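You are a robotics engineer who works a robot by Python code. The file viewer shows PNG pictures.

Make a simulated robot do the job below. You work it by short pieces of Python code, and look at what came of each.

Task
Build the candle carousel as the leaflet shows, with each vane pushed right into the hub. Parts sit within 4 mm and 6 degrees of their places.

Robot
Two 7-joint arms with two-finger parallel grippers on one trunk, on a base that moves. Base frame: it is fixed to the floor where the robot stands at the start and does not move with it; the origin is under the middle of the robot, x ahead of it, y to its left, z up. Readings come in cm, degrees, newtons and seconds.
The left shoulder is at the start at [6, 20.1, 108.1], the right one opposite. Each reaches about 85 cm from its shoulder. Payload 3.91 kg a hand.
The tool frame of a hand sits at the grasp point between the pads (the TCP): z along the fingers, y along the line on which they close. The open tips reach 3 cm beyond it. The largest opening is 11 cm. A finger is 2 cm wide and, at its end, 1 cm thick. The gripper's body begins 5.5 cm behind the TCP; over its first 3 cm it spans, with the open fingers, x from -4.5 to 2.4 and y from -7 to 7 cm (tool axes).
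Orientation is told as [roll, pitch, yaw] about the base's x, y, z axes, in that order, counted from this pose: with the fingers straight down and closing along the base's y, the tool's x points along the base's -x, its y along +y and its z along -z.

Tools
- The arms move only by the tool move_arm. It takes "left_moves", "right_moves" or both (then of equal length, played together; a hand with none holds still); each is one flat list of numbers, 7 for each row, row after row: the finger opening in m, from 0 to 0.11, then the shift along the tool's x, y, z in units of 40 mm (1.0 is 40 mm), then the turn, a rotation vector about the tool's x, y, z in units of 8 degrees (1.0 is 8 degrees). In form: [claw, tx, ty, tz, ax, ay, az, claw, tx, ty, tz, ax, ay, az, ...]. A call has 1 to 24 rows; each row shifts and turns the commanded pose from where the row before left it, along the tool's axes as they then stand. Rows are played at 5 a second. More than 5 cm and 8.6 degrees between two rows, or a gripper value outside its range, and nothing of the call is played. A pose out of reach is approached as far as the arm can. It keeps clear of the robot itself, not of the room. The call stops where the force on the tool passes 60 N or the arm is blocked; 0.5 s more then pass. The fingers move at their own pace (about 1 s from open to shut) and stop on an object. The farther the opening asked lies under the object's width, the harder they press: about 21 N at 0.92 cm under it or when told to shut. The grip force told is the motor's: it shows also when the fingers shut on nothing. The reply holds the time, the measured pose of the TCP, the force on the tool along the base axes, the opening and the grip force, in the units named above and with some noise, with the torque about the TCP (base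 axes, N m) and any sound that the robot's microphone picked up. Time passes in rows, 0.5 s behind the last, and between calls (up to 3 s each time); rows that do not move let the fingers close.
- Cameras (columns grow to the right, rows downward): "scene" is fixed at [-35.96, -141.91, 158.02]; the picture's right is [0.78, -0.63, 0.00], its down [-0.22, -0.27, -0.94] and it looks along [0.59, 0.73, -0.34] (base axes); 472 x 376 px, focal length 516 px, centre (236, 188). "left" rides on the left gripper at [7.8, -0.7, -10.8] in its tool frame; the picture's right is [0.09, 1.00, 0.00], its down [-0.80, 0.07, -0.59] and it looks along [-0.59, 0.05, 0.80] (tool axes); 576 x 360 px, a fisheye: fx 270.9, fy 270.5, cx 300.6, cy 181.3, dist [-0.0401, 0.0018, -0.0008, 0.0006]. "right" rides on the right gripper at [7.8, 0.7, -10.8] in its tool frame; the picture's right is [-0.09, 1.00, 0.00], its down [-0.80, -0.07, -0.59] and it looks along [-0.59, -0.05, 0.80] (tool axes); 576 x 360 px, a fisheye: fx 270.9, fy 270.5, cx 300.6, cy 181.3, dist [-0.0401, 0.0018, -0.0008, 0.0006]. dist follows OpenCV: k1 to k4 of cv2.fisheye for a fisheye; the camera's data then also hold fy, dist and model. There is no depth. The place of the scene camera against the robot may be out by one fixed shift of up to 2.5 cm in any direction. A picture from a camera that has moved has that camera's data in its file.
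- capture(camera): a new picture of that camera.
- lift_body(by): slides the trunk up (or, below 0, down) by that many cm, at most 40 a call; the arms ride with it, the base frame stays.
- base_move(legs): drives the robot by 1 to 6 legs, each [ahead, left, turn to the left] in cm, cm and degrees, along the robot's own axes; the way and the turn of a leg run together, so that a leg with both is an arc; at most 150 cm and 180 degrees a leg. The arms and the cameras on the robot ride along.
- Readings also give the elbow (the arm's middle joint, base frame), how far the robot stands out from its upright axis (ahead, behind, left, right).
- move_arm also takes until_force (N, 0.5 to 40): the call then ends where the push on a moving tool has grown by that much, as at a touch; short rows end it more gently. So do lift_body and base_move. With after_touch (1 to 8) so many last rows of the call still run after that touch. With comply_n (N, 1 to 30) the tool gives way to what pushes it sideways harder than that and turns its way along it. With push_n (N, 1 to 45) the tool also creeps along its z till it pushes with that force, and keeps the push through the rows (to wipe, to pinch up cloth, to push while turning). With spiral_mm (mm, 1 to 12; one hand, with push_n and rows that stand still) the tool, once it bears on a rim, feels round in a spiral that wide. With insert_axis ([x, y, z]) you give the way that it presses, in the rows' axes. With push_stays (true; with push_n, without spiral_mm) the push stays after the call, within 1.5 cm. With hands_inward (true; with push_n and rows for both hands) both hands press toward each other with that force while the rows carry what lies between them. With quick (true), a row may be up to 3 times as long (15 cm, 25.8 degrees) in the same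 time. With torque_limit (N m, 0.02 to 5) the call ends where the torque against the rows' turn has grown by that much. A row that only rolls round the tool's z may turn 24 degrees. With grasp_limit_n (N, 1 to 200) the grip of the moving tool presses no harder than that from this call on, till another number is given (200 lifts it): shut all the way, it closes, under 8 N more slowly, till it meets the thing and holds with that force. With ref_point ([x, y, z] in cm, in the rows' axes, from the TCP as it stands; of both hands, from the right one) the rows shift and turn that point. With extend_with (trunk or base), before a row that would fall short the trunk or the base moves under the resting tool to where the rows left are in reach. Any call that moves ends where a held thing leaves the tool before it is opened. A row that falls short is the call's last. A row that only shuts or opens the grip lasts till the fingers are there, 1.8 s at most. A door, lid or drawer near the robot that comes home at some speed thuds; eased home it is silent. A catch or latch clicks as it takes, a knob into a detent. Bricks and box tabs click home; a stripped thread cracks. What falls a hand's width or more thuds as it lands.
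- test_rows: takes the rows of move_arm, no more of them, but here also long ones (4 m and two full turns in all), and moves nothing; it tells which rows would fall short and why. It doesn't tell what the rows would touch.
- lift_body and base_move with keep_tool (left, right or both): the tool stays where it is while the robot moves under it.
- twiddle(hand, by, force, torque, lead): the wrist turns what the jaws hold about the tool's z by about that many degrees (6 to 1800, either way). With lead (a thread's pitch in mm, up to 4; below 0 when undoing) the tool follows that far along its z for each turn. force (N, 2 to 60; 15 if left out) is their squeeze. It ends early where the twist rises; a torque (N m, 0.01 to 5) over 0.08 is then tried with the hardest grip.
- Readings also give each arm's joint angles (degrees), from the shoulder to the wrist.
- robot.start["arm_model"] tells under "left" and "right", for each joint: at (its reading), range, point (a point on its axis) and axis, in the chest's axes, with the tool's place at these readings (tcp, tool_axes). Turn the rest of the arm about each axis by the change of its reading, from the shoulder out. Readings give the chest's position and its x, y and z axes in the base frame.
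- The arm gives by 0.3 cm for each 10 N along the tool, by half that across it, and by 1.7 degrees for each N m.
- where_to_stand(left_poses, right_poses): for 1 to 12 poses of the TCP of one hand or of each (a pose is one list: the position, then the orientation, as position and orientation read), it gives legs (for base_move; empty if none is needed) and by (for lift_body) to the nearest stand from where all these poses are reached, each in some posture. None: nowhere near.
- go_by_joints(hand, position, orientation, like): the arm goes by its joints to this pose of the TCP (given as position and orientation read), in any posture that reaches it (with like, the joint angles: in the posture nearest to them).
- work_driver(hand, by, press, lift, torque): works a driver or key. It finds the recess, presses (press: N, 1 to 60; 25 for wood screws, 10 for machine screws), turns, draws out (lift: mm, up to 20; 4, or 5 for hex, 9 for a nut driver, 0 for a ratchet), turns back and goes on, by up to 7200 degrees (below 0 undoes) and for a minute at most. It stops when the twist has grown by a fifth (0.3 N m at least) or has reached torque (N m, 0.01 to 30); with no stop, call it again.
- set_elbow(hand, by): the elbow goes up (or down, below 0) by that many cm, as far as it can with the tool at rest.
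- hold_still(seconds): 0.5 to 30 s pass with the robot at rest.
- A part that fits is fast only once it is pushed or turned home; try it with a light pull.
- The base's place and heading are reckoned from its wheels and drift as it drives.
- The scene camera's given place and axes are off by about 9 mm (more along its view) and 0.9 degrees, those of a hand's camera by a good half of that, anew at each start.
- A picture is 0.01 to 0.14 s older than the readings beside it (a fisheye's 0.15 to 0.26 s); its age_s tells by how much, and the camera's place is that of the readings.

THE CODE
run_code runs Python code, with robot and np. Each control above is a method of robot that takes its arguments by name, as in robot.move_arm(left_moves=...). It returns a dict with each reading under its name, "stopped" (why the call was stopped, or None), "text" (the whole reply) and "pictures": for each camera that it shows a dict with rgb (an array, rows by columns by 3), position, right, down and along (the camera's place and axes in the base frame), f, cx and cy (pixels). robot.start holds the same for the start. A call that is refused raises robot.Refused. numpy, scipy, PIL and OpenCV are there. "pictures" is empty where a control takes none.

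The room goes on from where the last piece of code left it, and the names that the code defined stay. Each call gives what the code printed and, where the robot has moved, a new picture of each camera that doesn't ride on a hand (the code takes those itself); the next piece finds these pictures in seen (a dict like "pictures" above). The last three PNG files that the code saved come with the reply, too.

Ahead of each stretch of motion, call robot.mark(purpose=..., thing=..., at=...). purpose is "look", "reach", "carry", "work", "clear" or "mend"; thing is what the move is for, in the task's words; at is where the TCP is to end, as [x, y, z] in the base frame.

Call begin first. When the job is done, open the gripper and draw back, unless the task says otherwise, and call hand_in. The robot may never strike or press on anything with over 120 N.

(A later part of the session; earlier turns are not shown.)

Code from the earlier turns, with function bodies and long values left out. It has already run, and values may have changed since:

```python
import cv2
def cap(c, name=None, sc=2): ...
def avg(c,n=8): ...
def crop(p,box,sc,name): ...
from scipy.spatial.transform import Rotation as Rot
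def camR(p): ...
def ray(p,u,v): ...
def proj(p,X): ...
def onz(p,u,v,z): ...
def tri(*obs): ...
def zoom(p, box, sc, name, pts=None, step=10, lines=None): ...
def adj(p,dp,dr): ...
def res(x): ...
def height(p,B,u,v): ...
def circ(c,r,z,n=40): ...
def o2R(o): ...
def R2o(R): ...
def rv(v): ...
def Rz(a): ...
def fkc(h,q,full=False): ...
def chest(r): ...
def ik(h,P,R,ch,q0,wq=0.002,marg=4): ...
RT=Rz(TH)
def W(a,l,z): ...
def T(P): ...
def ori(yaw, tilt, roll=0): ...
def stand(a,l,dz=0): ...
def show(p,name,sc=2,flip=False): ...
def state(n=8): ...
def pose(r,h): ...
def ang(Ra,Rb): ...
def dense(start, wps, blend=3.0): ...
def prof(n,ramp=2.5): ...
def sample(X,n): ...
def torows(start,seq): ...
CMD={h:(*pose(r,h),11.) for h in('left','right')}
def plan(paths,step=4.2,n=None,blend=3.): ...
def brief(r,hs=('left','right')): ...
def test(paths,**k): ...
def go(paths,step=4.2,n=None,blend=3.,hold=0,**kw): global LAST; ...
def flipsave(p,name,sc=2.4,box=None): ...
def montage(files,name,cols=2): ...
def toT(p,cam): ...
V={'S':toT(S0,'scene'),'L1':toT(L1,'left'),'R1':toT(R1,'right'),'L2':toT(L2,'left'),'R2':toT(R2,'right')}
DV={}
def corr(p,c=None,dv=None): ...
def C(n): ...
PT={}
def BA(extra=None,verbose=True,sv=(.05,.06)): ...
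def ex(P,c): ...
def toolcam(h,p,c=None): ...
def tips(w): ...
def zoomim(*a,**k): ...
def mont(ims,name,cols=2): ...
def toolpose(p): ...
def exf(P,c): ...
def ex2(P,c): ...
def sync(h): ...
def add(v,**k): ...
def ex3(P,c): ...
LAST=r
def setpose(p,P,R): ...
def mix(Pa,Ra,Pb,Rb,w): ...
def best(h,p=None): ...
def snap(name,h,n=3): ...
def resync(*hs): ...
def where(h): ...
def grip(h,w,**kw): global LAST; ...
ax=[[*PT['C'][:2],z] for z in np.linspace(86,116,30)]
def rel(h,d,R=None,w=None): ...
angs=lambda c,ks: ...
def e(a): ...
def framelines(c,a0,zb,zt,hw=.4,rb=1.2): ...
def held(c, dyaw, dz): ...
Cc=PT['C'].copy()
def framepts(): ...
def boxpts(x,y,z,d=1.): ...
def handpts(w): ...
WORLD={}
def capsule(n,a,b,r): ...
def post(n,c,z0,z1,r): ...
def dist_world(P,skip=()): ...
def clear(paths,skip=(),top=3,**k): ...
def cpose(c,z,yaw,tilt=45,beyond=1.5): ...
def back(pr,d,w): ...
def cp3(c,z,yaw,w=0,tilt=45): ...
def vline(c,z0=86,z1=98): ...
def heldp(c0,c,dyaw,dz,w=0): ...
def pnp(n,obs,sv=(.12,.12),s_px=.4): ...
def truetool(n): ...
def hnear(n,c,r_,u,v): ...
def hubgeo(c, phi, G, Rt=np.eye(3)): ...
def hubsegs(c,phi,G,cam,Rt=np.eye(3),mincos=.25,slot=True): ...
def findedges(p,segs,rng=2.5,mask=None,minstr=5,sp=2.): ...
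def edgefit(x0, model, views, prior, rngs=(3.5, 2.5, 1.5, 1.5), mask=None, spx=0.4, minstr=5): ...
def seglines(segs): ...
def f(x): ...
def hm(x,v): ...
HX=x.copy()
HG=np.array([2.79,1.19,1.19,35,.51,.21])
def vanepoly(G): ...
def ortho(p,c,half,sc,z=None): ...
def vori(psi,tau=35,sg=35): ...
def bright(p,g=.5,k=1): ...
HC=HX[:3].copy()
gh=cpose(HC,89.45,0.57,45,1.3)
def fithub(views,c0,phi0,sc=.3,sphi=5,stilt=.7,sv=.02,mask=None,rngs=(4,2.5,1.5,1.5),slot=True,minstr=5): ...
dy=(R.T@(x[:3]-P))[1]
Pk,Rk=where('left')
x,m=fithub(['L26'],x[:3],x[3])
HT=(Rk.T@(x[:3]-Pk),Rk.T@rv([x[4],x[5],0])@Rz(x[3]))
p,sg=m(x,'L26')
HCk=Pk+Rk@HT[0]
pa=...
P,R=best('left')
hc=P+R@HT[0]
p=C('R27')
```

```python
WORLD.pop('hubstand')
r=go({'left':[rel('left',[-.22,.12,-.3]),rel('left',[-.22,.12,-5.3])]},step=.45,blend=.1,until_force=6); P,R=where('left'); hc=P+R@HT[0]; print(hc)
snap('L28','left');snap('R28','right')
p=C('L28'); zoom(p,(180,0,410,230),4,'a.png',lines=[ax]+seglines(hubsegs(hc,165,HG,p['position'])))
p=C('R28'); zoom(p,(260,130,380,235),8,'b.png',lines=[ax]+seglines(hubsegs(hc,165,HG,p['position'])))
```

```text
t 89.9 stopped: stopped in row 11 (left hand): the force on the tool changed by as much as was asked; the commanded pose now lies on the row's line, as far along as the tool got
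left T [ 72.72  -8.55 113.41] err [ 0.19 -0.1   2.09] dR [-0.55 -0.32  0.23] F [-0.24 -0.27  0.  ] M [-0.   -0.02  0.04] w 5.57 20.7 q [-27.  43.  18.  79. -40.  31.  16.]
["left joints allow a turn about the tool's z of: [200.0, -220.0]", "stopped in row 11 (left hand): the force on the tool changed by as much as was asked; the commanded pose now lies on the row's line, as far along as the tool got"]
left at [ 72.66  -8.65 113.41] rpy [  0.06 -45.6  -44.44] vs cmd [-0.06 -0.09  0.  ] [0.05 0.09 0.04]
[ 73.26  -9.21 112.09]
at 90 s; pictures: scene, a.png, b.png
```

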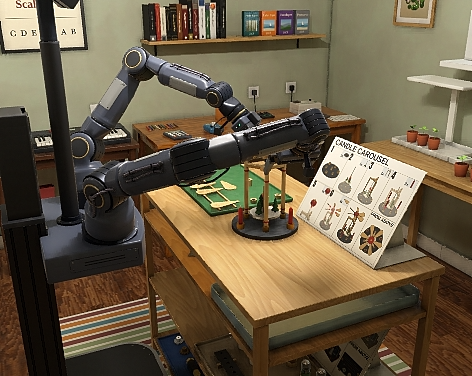

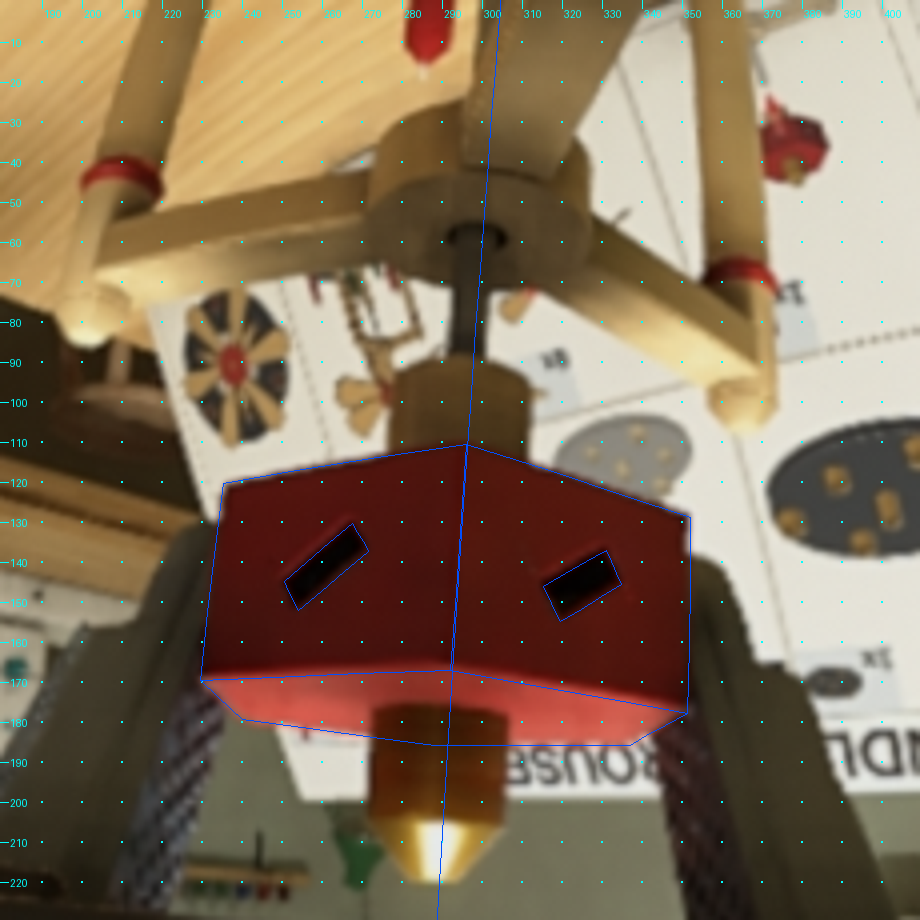

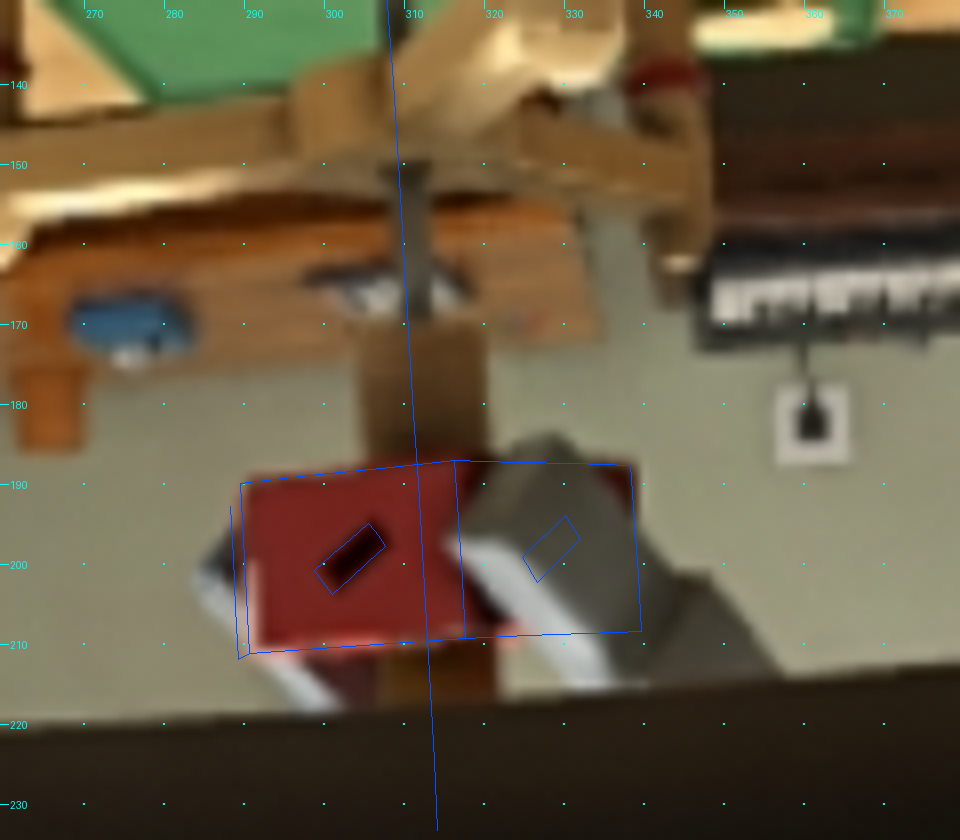

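```python
robot.mark(purpose="work",thing="hub",at=list(CMD['left'][0]-[0,0,.1]))
r=go({'left':[rel('left',[0,0,-.9])]},n=5,until_force=12); P,R=where('left'); hc=P+R@HT[0]; print(hc)
snap('R29','right')
mont([zoomim(C(n),(280,140,350,220),8) for n in('R28','R29')],'a.png')
```

```text
t 91.4 stopped: stopped in row 5 (left hand): the force on the tool changed by as much as was asked; the commanded pose now lies on the row's line, as far along as the tool got
left T [ 72.74  -8.43 113.24] err [0.02 0.13 0.73] dR [-0.15  0.15 -0.21] F [ 0.03 -0.1   2.  ] M [ 0.01  0.   -0.02] w 5.57 20.6 q [-27.  43.  19.  79. -39.  31.  15.]
["left joints allow a turn about the tool's z of: [200.0, -220.0]", "stopped in row 5 (left hand): the force on the tool changed by as much as was asked; the commanded pose now lies on the row's line, as far along as the tool got"]
left at [ 72.6   -8.44 113.3 ] rpy [ -0.19 -45.75 -44.43] vs cmd [-0.15 -0.01  0.06] [-0.03 -0.04  0.08]
[ 73.19  -9.02 111.98]
at 91 s; pictures: scene, a.png
```

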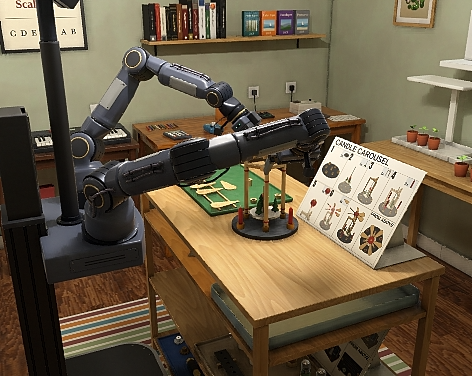

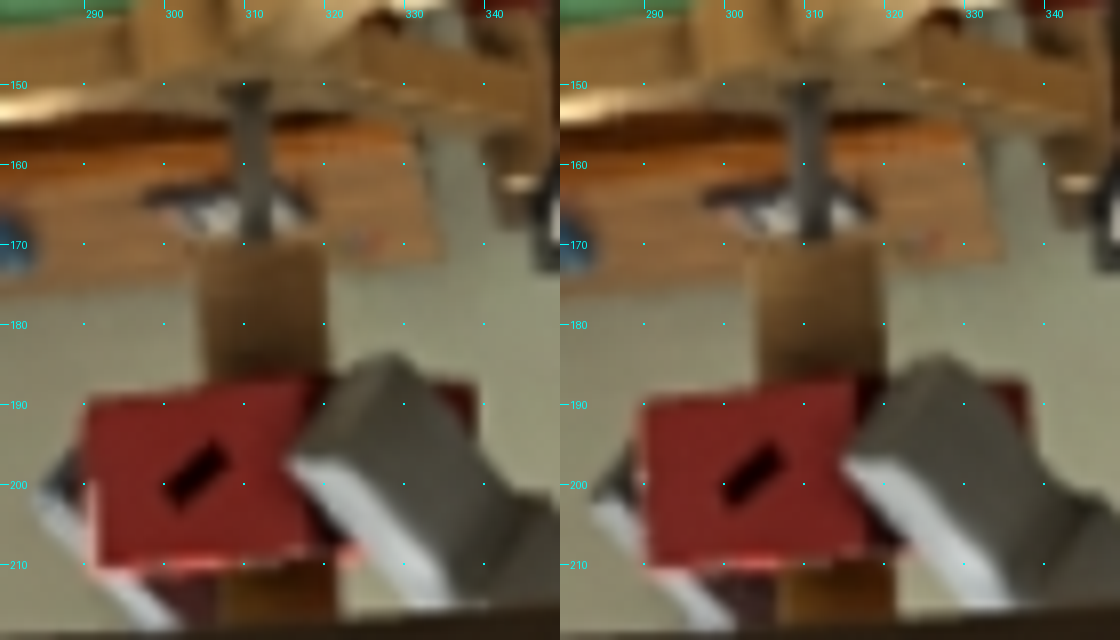

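```python
def vanesegs(tip,Rv,G,cam,th=.4,under=True):
    # tip: middle of the tenon's end face; Rv: x toward the tip, z the normal
    Pl=vanepoly(G); n=len(Pl); S_=[]; c=Rv.T@(cam-tip); sgn=1 if c[2]>0 else -1
    top=[tip+Rv@(p+[0,0,sgn*th/2]) for p in Pl]; bot=[tip+Rv@(p-[0,0,sgn*th/2]) for p in Pl]
    for k in range(n):
        S_.append((('t',k),top[k-1],top[k])); d=Pl[k]-Pl[k-1]; nn=np.array([d[1],-d[0],0]); nn/=np.linalg.norm(nn)
        if under and nn@(c-Pl[k])/np.linalg.norm(c-Pl[k])>.3: S_.append((('b',k),bot[k-1],bot[k]))
    return S_
VG=np.array([1.4,.5,.8,9.1,2.45,10.55,1.7,11.])
init={0:(72.95,10.3,86.75,.7),2:(72.75,24.85,86.75,.7),3:(72.7,32.1,86.75,.7),4:(72.6,39.3,86.75,.7),5:(72.5,46.5,86.75,.7),1:(76.5,35.5,85.75,90.5)}
vv=['L1','R1','L2','R15','L15','L9','R3']; ks=list(init)
def vm(x,v):
    i=vv.index(v); p=corr(V[v],None,DV.get(v,np.zeros(6))+x[32+6*i:38+6*i]); sg=[]
    for j,k in enumerate(ks):
        y=x[8+4*j:12+4*j]; sg+=[((k,)+a,b,c) for a,b,c in vanesegs(y[:3],Rz(y[3]),x[:8],p['position'],under=False)]
    return p,sg
def brightmask(v):
    im=V[v]['rgb'].astype(float); ok=(im[...,0]>1.0*im[...,1])&(im[...,0]>140); from scipy.ndimage import binary_dilation; ok=binary_dilation(ok,iterations=2)
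    gr=binary_dilation((im[...,1]>1.15*im[...,0]),iterations=4)
    return lambda q,X,key: not(ok[int(q[1]),int(q[0])] and gr[int(q[1]),int(q[0])])
x0=np.r_[VG,np.ravel([init[k] for k in ks]),np.zeros(6*len(vv))]
x,sd,nn,cst=edgefit(x0,vm,vv,lambda y:np.r_[(y[:8]-VG)/.1,(y[8:32]-x0[8:32])/1,y[32:]/.06,(y[10:27:4][1:]-y[10])/.02],mask={v:brightmask(v) for v in vv},rngs=(2.5,1.5,1.2),minstr=15)
print(x[:8],sd[:8],nn,cst); print(x[8:32].reshape(-1,4)); VX=x.copy()
p,sg=vm(x,'L1'); zoom(p,(205,95,475,205),5.5,'a.png',lines=seglines(sg))
p,sg=vm(x,'R15'); zoom(p,(290,0,576,100),5,'b.png',lines=seglines(sg))
```

```text
[ 1.4   0.5   0.81  9.07  2.53 10.48  1.69 10.9 ] [0.04 0.01 0.01 0.04 0.01 0.03 0.03 0.03] {'L1': 284, 'R1': 199, 'L2': 101, 'R15': 149, 'L15': 66, 'L9': 82, 'R3': 55} 53.141898503788006
[[72.81 10.3  86.86  0.61]
 [72.66 24.71 86.85  0.65]
 [72.59 31.86 86.85  0.48]
 [72.49 39.11 86.85  0.63]
 [72.44 46.31 86.86  0.76]
 [76.33 35.46 85.95 92.17]]
at 91 s; pictures: a.png, b.png
```

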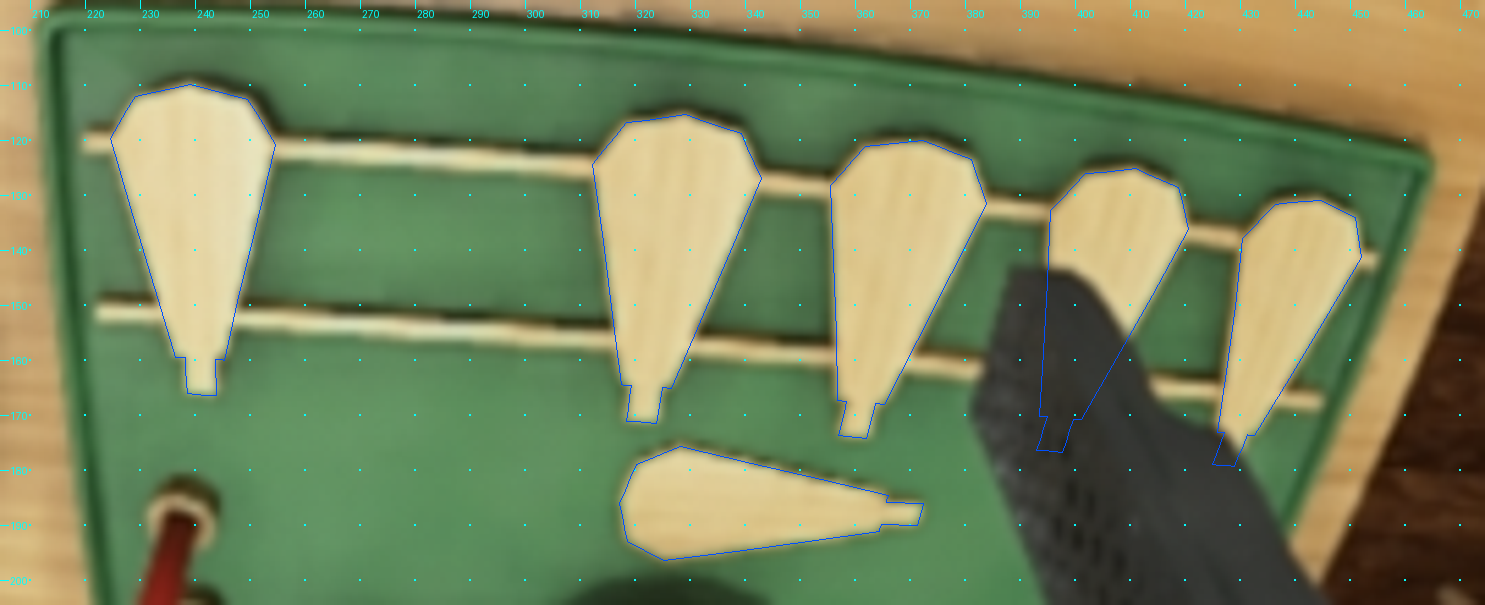

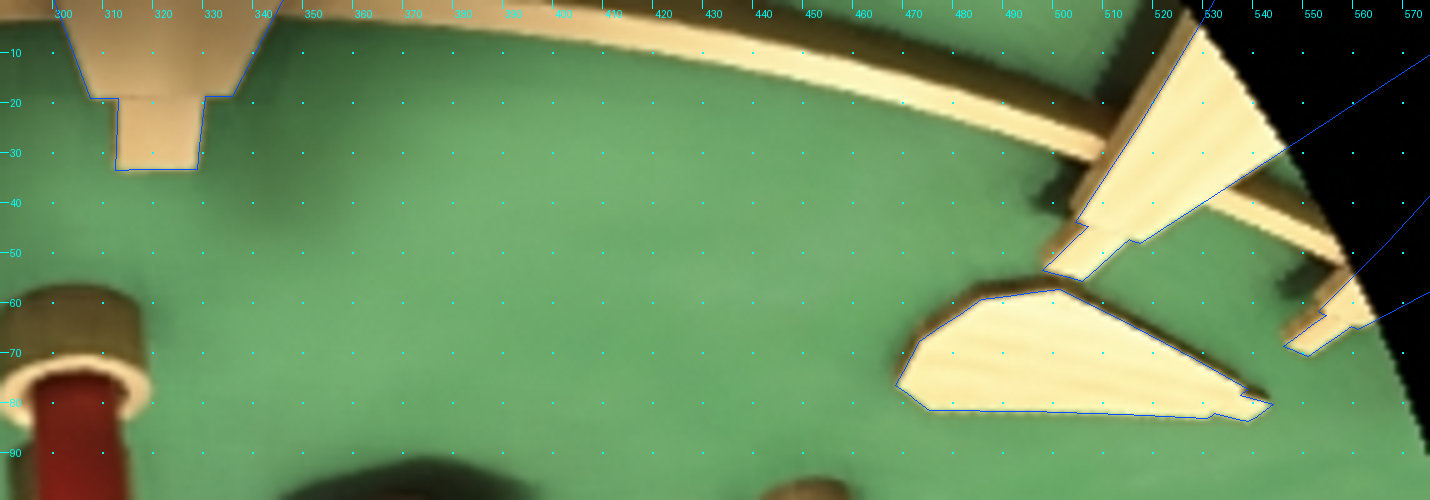

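```python
VG=VX[:8].copy(); VANE={k:VX[8+4*j:12+4*j].copy() for j,k in enumerate(ks)}
def vgrasp(k,tau=35,xc=-7.3,dip=.6):
    y=VANE[k]; R=ori(y[3],tau); cor=y[:3]+e(y[3])*xc-[0,0,dip]; return RT@cor-R@np.array([.93,0,2.98]),R
robot.mark(purpose="clear",thing="hub",at=list(back(CMD['left'],6,7.4)[0]))
r=grip('left',7.4); resync('left'); post('hub',Cc,110.5,113.5,3.2)
gv=vgrasp(0)
pa={'left':[back(CMD['left'],6.5,7.4),(W(61,6,112),ori(-22,40),6.2),(gv[0]+W(-1.5,0,7),gv[1],5.8),(*gv,5.8)]}
clear(pa,blend=2.5,top=5); test(pa)
robot.mark(purpose="reach",thing="first vane",at=list(gv[0]))
r=go(pa,blend=2.5,step=3.8); where('left'); snap('L30','left'); snap('R30','right')
p=C('L30'); zoom(p,(150,0,440,200),4.6,'a.png',lines=seglines(vanesegs(VANE[0][:3],Rz(VANE[0][3]),VG,p['position'])))
x,m=fithub(['R30'],np.r_[Cc[:2],112.0],165.5); p,sg=m(x,'R30'); zoom(p,(270,140,360,225),9,'b.png',lines=seglines(sg)); HUB=x[:6].copy()
```

```text
t 92.5 stopped: None
left T [ 72.63  -8.56 113.32] err [-0.11 -0.13  0.08] dR [0.62 0.23 0.08] F [-0.61  0.36  1.1 ] M [ 0.02  0.03 -0.02] w 7.38 0.1 q [-27.  43.  19.  79. -39.  32.  15.]
["left joints allow a turn about the tool's z of: [200.0, -220.0]"]
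left [((-0.9, 12), ('finger', 'floor')), ((0.4, 0), ('finger', 'hub')), ((3.3, 0), ('finger', 'rod')), ((5.3, 0), ('finger', 'legsR')), ((5.5, 0), ('finger', 'armsR'))]
hand-hand 11.6 rows 13
13 every row is in reach
t 96.1 stopped: None
left T [64.61 10.18 89.13] err [ 0.05 -0.03 -0.1 ] dR [ 0.   -0.2   0.19] F [ 0.21  0.78 -0.5 ] M [ 0.    0.   -0.01] w 5.87 0.0 q [ -39.   50.  -14.  117. -112.   24.  135.]
["left joints allow a turn about the tool's z of: [360.0, -50.0]"]
left at [64.56 10.15 89.18] rpy [ -0.01 -35.18   0.81] vs cmd [ 0.   -0.06 -0.05] [-0.   -0.18  0.2 ]
hub [ 73.17  -9.04 111.92 166.57  -0.25  -0.19] +- [0.03 0.13 0.03 0.38 0.31 0.31] {'R30': 112} 22.1
at 96 s; pictures: scene, a.png, b.png
```

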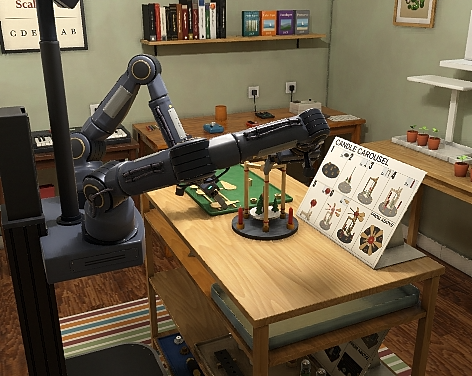

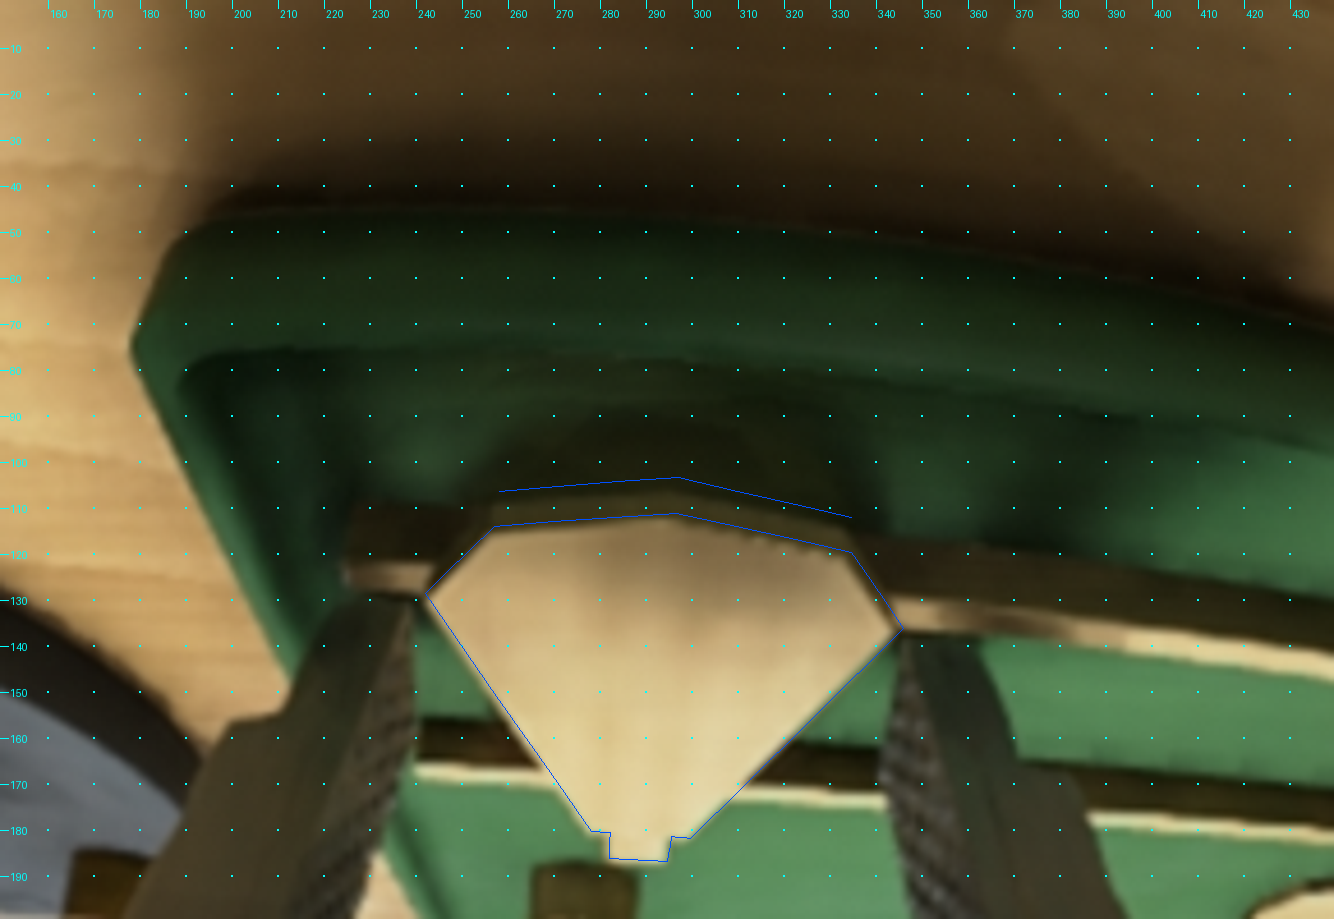

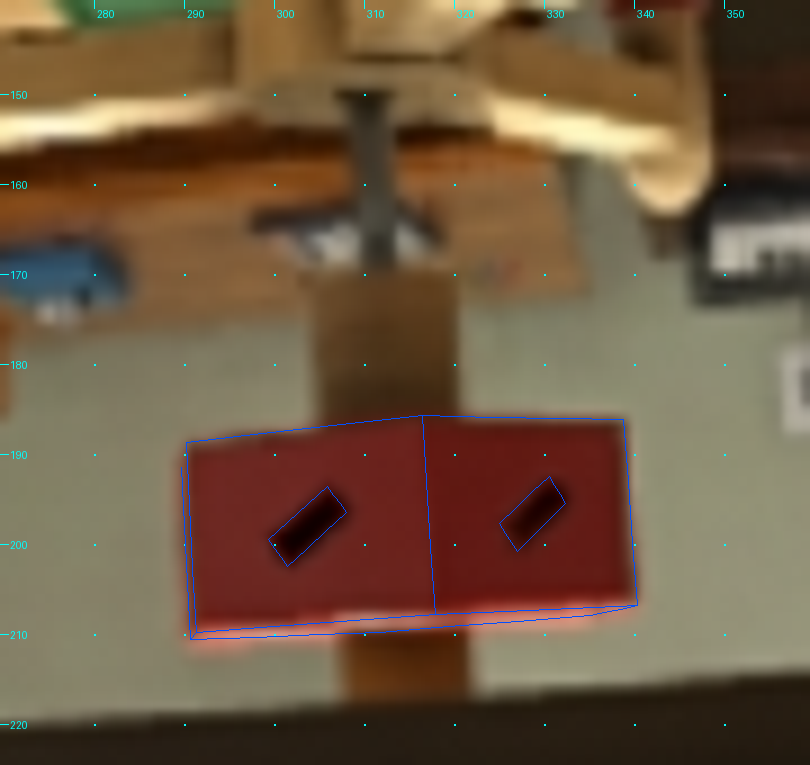

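```python
VTH=.3
def fitvane(n,tip0,R0,sp=.3,sr=(1.5,3,3),rngs=(4,2.5,1.5,1.2),mask=None,minstr=8):
    # pose of the vane in the table frame from one view; sr: roll, pitch, yaw priors
    p=C(n); w=LAST['left_grip_width']
    def m(x,v): return p,vanesegs(tip0+R0@(x[:3]+np.array([-7.8,0,0])-rv(x[3:])@np.array([-7.8,0,0])),R0@rv(x[3:]),VG,p['position'],VTH)
    def fm(q,X,key):
        return -9.0<(R0.T@(X-tip0))[0]<-4.5 and key[0]=='t' and w<5.2
    x,sd,nn,cst=edgefit(np.zeros(6),m,[n],lambda y:np.r_[y[:3]/sp,y[3:]/np.array(sr)],rngs=rngs,mask={n:mask or fm},minstr=minstr)
    Rv=R0@rv(x[3:]); tip=tip0+R0@(x[:3]+np.array([-7.8,0,0])-rv(x[3:])@np.array([-7.8,0,0]))
    print('vane',tip,'rpy',Rot.from_matrix(Rv).as_euler('xyz',degrees=True),'+-',sd,nn,round(cst,1)); return tip,Rv
tip,Rv=fitvane('L30',VANE[0][:3]+[0,0,.05],Rz(VANE[0][3]))
r=grip('left',0); Pk,Rk=where('left'); snap('L31','left')
tip,Rv=fitvane('L31',tip,Rv); VT=(Rk.T@(tip-Pk),Rk.T@Rv); print(VT[0])
p=C('L31'); zoom(p,(200,80,390,200),7,'a.png',lines=seglines(vanesegs(tip,Rv,VG,p['position'],VTH)))
```

```text
vane [72.99 10.26 86.93] rpy [-0.49 -0.36  0.59] +- [0.03 0.01 0.02 0.17 0.12 0.12] {'L30': 156} 17.9
t 98.2 stopped: None
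left T [64.63 10.18 89.12] err [ 0.07 -0.03 -0.11] dR [0.33 0.1  0.12] F [-0.16 -0.56  1.7 ] M [0.06 0.01 0.01] w 4.35 21.4 q [ -40.   51.  -14.  117. -110.   24.  134.]
["left joints allow a turn about the tool's z of: [360.0, -50.0]"]
left at [64.56 10.23 89.14] rpy [  0.34 -34.9    0.53] vs cmd [-0.    0.02 -0.09] [0.28 0.1  0.12]
vane [73.04 10.38 86.87] rpy [-0.7  -0.5   0.86] +- [0.05 0.01 0.03 0.26 0.14 0.15] {'L31': 122} 11.5
[-5.66  0.03  6.72]
at 98 s; pictures: scene, a.png
```

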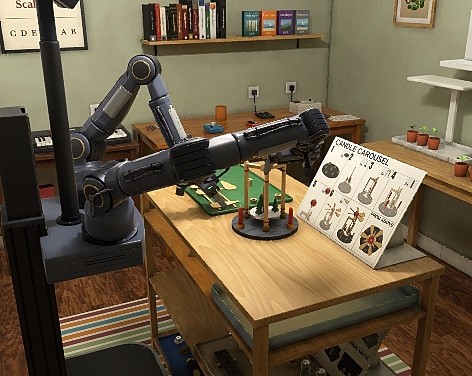

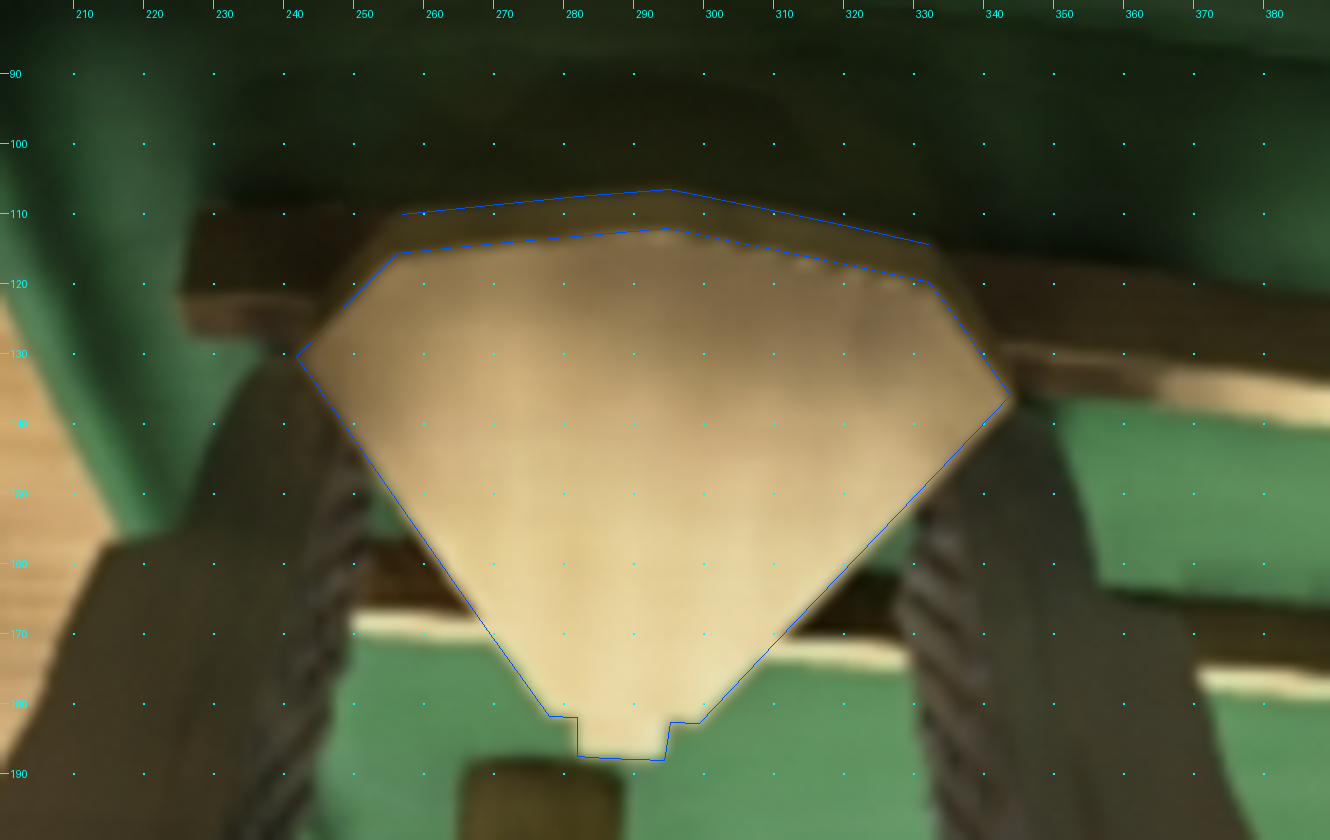

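```python
def vpose(tip,psi,sg,w=0,pitch=0):
    Rv=Rz(psi)@rv([0,pitch,0])@rv([-sg,0,0]); R=Rv@VT[1].T; return RT@(np.array(tip,float)-R@VT[0]),RT@R,w
def slotpose(H,gap,w=0,dz=0):
    return vpose(H[:3]+e(H[3])*(HG[0]+gap)+[0,0,dz],H[3]-180,35,w)
def vanenow():
    P,R=best('left'); return P+R@VT[0],R@VT[1]
def vaneclear(paths,**k):
    seq,_=plan(paths,**k); Pl=vanepoly(VG); Pl=np.vstack([Pl*(1-t)+np.roll(Pl,1,0)*t for t in(0,.25,.5,.75)]); b={}
    for i,(P,R,w) in enumerate(seq['left']):
        for n,d in dist_world(T(P+(VT[0]+Pl@VT[1].T)@R.T)).items():
            if d<b.get(n,(1e9,))[0]: b[n]=(round(float(d),1),i)
    print('vane',sorted([(v,k) for k,v in b.items()])[:4])
resync('left'); t0,_=vanenow(); H=np.r_[73.25,-9.1,111.95,166.4]
pa={'left':[vpose(t0+[0,0,4],.6,0),vpose([69.5,9,107],-5,18),vpose([66.3,-2.5,112.8],-12,32),slotpose(H,4),slotpose(H,1.5)]}
clear(pa,blend=2);vaneclear(pa,blend=2); test(pa)
robot.mark(purpose="carry",thing="first vane",at=list(slotpose(H,-1.4)[0]))
r=go(pa,blend=2,step=3.8); where('left'); snap('L32','left'); snap('R32','right')
tip,Rv=vanenow(); print(tip)
p=C('L32'); zoom(p,(200,80,390,240),7,'a.png',lines=seglines(vanesegs(tip,Rv,VG,p['position'],VTH)+hubsegs(H[:3],H[3],HG,p['position'])))
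p=C('R32'); zoom(p,(280,150,450,230),8,'b.png',lines=seglines(vanesegs(tip,Rv,VG,p['position'],VTH)+hubsegs(H[:3],H[3],HG,p['position'])))
```

```text
left [((0.3, 0), ('finger', 'floor')), ((6.4, 0), ('body', 'floor')), ((7.0, 0), ('body', 'legsL'))]
hand-hand 16.0 rows 12
vane [((0.9, 0), 'floor'), ((1.2, 11), 'hub'), ((4.1, 11), 'rod'), ((4.2, 0), 'h1')]
12 every row is in reach
t 101.2 stopped: None
left T [ 60.99  -4.52 113.8 ] err [-0.16  0.31 -0.1 ] dR [-0.31 -0.25 -0.15] F [-0.51 -0.44 -0.1 ] M [-0.03  0.    0.  ] w 4.35 20.9 q [-29.  25.  15. 105. -27.  20.  56.]
["left joints allow a turn about the tool's z of: [260.0, -190.0]"]
left at [ 60.98  -4.57 113.88] rpy [-39.77 -28.19   7.28] vs cmd [-0.17  0.27 -0.02] [-0.37 -0.24 -0.2 ]
[ 68.91  -7.86 111.99]
at 101 s; pictures: scene, a.png, b.png
```

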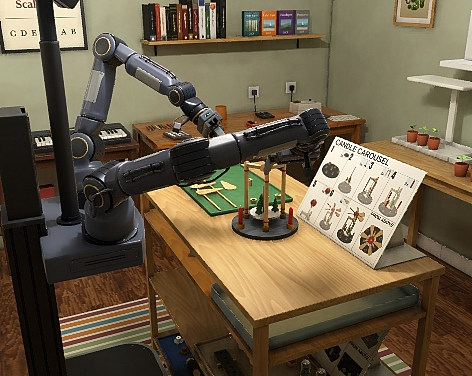

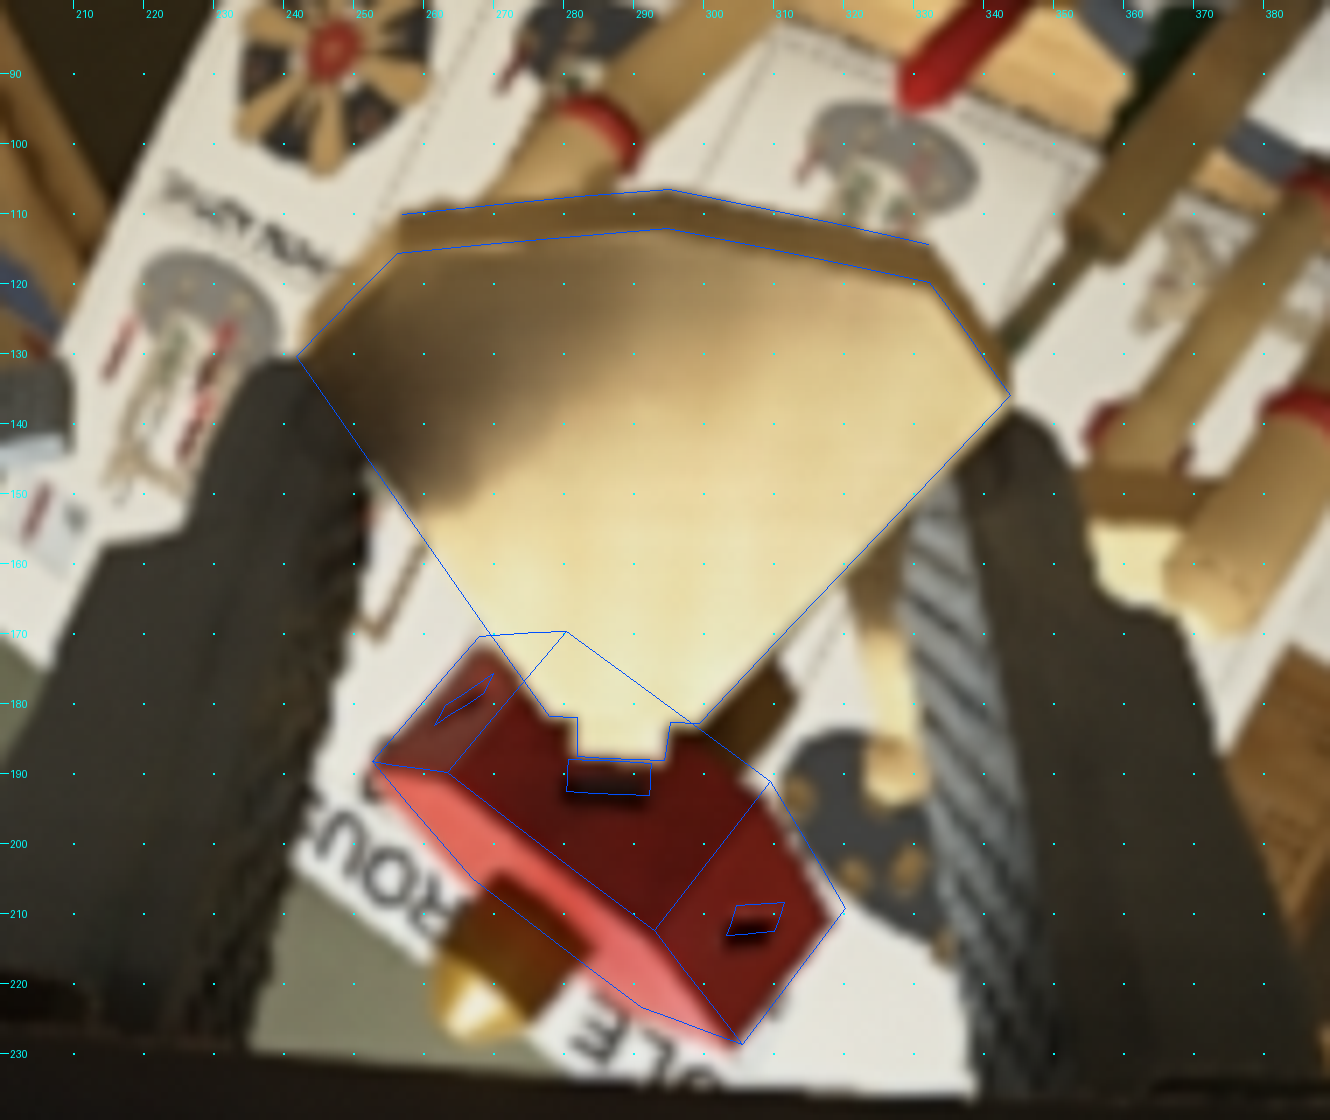

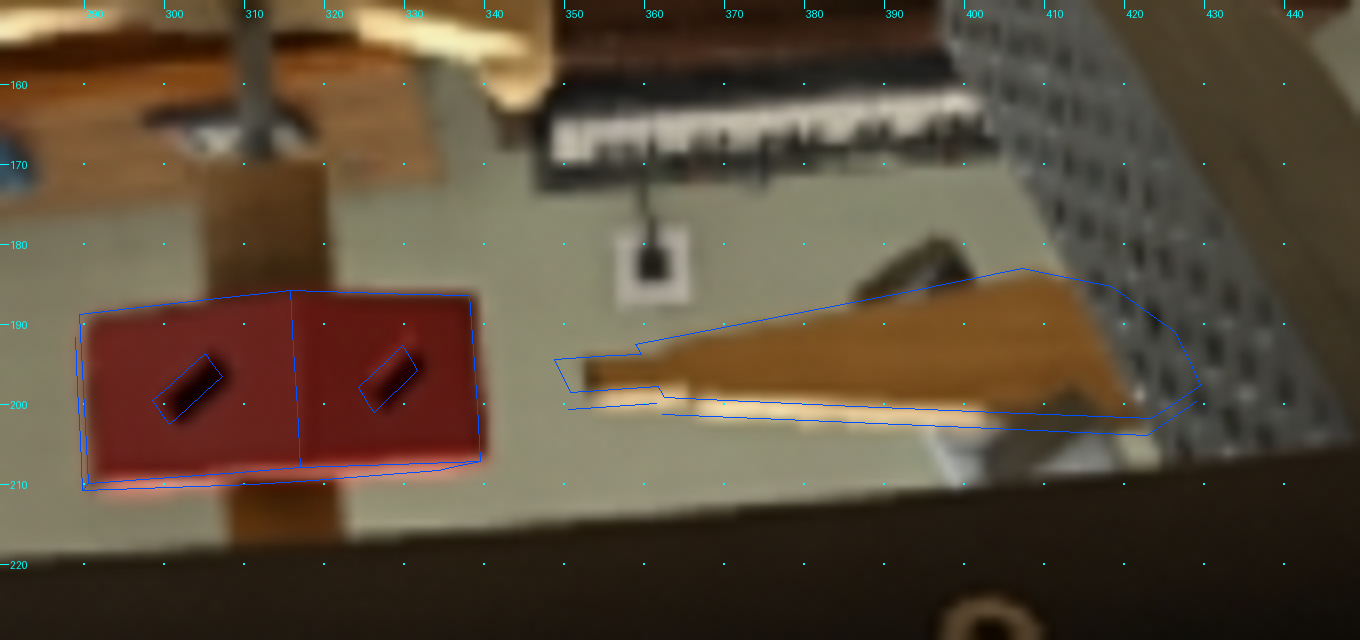

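```python
def polymask(shape,polys,dil=2):
    M=np.zeros((shape[0]*4,shape[1]*4),np.uint8)
    for q in polys: cv2.fillPoly(M,[np.round((np.asarray(q)+.375)*4).astype(np.int32)],1)
    if dil: M=cv2.dilate(M,cv2.getStructuringElement(cv2.MORPH_ELLIPSE,(int(8*dil+1),)*2))
    return M
def hull(q): return cv2.convexHull(np.asarray(q,np.float32))[:,0]
def fingerpolys(p,P,R,w):
    out=[]
    for s_ in(1,-1):
        for b in(boxpts((-1,1),(w/2,w/2+1.05),(0,3),.5),boxpts((-1.1,1.1),(w/2,w/2+1.6),(-5.5,1),.8)): out.append(hull(proj(p,P+(b*[1,s_,1])@R.T)))
    return out
BODY={'left':[(0,250),(115,215),(200,226),(290,233),(380,236),(460,235),(576,260),(576,360),(0,360)],'right':[(0,260),(160,222),(290,218),(380,213),(480,201),(576,240),(576,360),(0,360)]}
def inm(M,q): return M[int(np.clip((q[1]+.5)*4,0,M.shape[0]-1)),int(np.clip((q[0]+.5)*4,0,M.shape[1]-1))]>0
def vanehull(p,tip,Rv):
    Pl=vanepoly(VG); out=[]
    for idx in([0,1,9,10],[2,3,4,5,6,7,8]): out.append(hull(proj(p,np.vstack([tip+(Pl[idx]+[0,0,z])@Rv.T for z in(VTH/2,-VTH/2)]))))
    return out
def placedvanes(H,ks):
    Rt=rv([H[4],H[5],0]); return [(H[:3]+Rt@e(H[3]+60*k)*(HG[0]-VG[0]),Rt@Rz(H[3]+60*k-180)@rv([-35,0,0])) for k in ks]
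def joint(ln,rn,H0,placed=(),show=True,sH=(.15,.1,3,.6),useR=True,rngs=(4,2.5,1.5,1.2),svt=(.12,1.)):
    global VT,HUB,REL
    H0=np.r_[H0,0,0][:6]; Pl_,Rl=toolpose(V[ln]); vs=[ln]+([rn] if useR else []); piv=np.array([-7.8,0,0]); t0,Rv0=VT
    def parts(x):
        H=x[:6]; dR=rv(x[9:12]); tt=t0+Rv0@(x[6:9]+piv-dR@piv); Rt_=Rv0@dR
        Rl2=rv(x[15:18])@Rl; Pl2=Pl_+x[12:15]; return H,tt,Rt_,Pl2,Rl2
    def m(x,v):
        H,tt,Rt_,Pl2,Rl2=parts(x)
        p=corr(setpose(V[ln],Pl2,Rl2)) if v==ln else corr(V[rn],None,x[18:24])
        return p,[(('h',)+k,a,b) for k,a,b in hubsegs(H[:3],H[3],HG,p['position'],rv([H[4],H[5],0]))]+[(('v',)+k,a,b) for k,a,b in vanesegs(Pl2+Rl2@tt,Rl2@Rt_,VG,p['position'],VTH)]
    x0=np.r_[H0,np.zeros(18)]; sig=np.r_[sH[0],sH[0],sH[1],sH[2],sH[3],sH[3],[svt[0]]*3,[svt[1]]*3,[.15]*3,[.15]*3,[.05]*6]
    x=x0
    for rr in(rngs[:2],rngs[2:]):
        H,tt,Rt_,Pl2,Rl2=parts(x); masks={}
        for v in vs:
            p,_=m(x,v); h=V[v]['cam']; sh=p['rgb'].shape; tp=(Pl2,Rl2) if h=='left' else toolpose(V[v])
            own=[BODY[h]]+(fingerpolys(p,*tp,LAST[h+'_grip_width']) if h=='right' else [])
            fl=fingerpolys(p,Pl2,Rl2,LAST['left_grip_width']); pv=[]
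            for (tp_,Rp_) in placedvanes(H,placed):
                if np.dot(p['position']-H[:3],-Rp_[:,0])>-3: pv+=vanehull(p,tp_,Rp_)[1:]
            Mh=polymask(sh,own+fl+pv+vanehull(p,Pl2+Rl2@tt,Rl2@Rt_),1.5); Mv=polymask(sh,own+(fl+pv if h=='right' else []),1.5)
            tipw,Rw=Pl2+Rl2@tt,Rl2@Rt_
            def mk(q,X,key,Mh=Mh,Mv=Mv,h=h,H=H,tipw=tipw,Rw=Rw):
                if key[0]=='h': return inm(Mh,q) or (key[1]=='slot' and key[2] in [k%6 for k in placed])
                if (X-H[:3])@e(H[3])<HG[0]+.1: return True
                return inm(Mv,q) or (h=='left' and -9<(Rw.T@(X-tipw))[0]<-6.3)
            masks[v]=mk
        x,sd,nn,cst=edgefit(x,m,vs,lambda y:(y-x0)/sig,rngs=rr,mask=masks,minstr=5)
    H,tt,Rt_,Pl2,Rl2=parts(x); VT=(tt,Rt_); HUB=H.copy(); tip,Rv=Pl2+Rl2@tt,Rl2@Rt_
    sc,n_,u_,v_,_=hubgeo(H[:3],H[3],HG,rv([H[4],H[5],0]))[2][0]; Rs=np.array([-n_,-u_,v_]).T
    d=Rs.T@(tip-sc); dr=np.degrees(Rot.from_matrix(Rs.T@Rv).as_rotvec()); REL=dict(d=d,dr=dr,Rs=Rs,tip=tip,Rv=Rv,sc=sc,P=Pl2,R=Rl2)
    print('hub',H,'| tip in slot frame (in, left, up)',d.round(3),'roll/pitch/yaw',dr,'| dVT',x[6:12],'dL',x[12:18],nn,round(cst,1))
    if show:
        p,sg=m(x,ln); q=proj(p,sc); ims=[zoomim(bright(p,.7),(q[0]-45,q[1]-32,q[0]+45,q[1]+42),9,lines=seglines(sg))]
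        if useR: p,sg=m(x,rn); q=proj(p,sc); ims.append(zoomim(bright(p,.7),(q[0]-55,q[1]-35,q[0]+55,q[1]+25),7.4,lines=seglines(sg)))
        mont(ims,'a.png')
    return d,dr
joint('L32','R32',HUB)
```

```text
hub [ 73.21  -9.08 111.96 165.37   0.33  -0.4 ] | tip in slot frame (in, left, up) [-2.13  0.09  0.11] roll/pitch/yaw [ 0.52 -0.23  0.87] | dVT [-0.13 -0.03  0.08  1.3   0.1   0.04] dL [-0.29  0.1  -0.04 -0.01  0.22  0.04] {'L32': 250, 'R32': 146} 61.8
at 101 s; pictures: a.png
```

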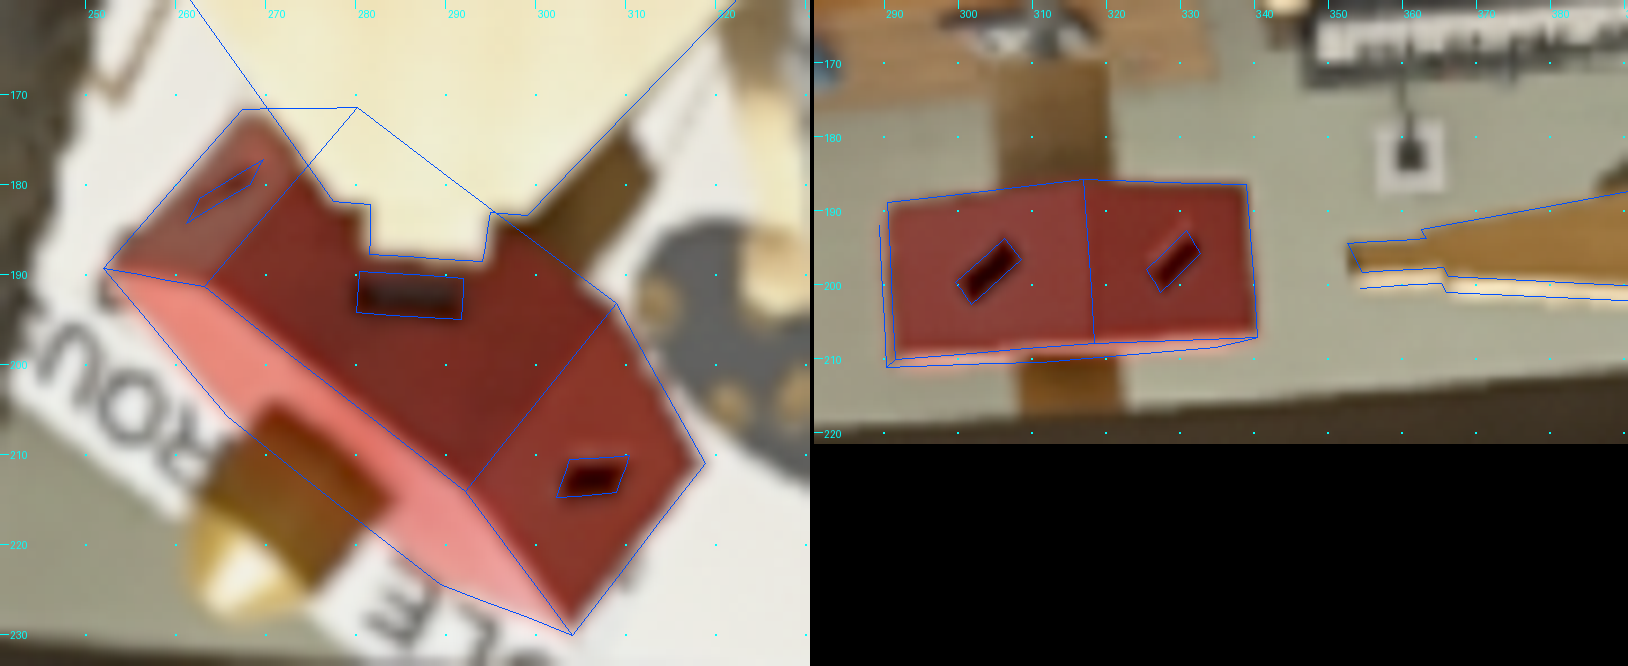

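```python
def target(depth,rot=1.,lat=(0,0),gain=1.):
    # command that brings the tip to 'depth' along the slot's axis, relative to the last fit
    d=REL['d']; Rs=REL['Rs']; want=REL['sc']+Rs@np.array([depth,d[1]*(1-gain)+lat[0],d[2]*(1-gain)+lat[1]])
    dR=Rs@rv(-REL['dr']*rot)@Rs.T; Pn=want+dR@(REL['P']-REL['tip'])
    return (CMD['left'][0]+RT@(Pn-REL['P']),RT@dR@RT.T@CMD['left'][1],CMD['left'][2])
r=go({'left':[target(-.3)]},n=3,hold=1); where('left'); snap('L33','left'); snap('R33','right')
joint('L33','R33',HUB)
```

```text
t 102.3 stopped: None
left T [ 62.76  -5.09 113.73] err [-0.18  0.21 -0.08] dR [-0.42 -0.27  0.02] F [ 0.   -0.41  0.2 ] M [ 0.   -0.04  0.02] w 4.35 21.6 q [-27.  27.  17. 102. -26.  20.  53.]
["left joints allow a turn about the tool's z of: [260.0, -190.0]"]
left at [ 62.72  -5.07 113.89] rpy [-40.41 -28.31   7.04] vs cmd [-0.21  0.23  0.07] [-0.34 -0.27  0.11]
hub [ 73.21  -9.07 111.97 165.31   0.08  -0.55] | tip in slot frame (in, left, up) [-0.15 -0.02 -0.  ] roll/pitch/yaw [ 0.4  -0.18  0.32] | dVT [ 0.01  0.01 -0.01  0.13 -0.   -0.02] dL [-0.14  0.06 -0.15 -0.02  0.07  0.06] {'L33': 250, 'R33': 157} 53.1
at 102 s; pictures: scene, a.png
```

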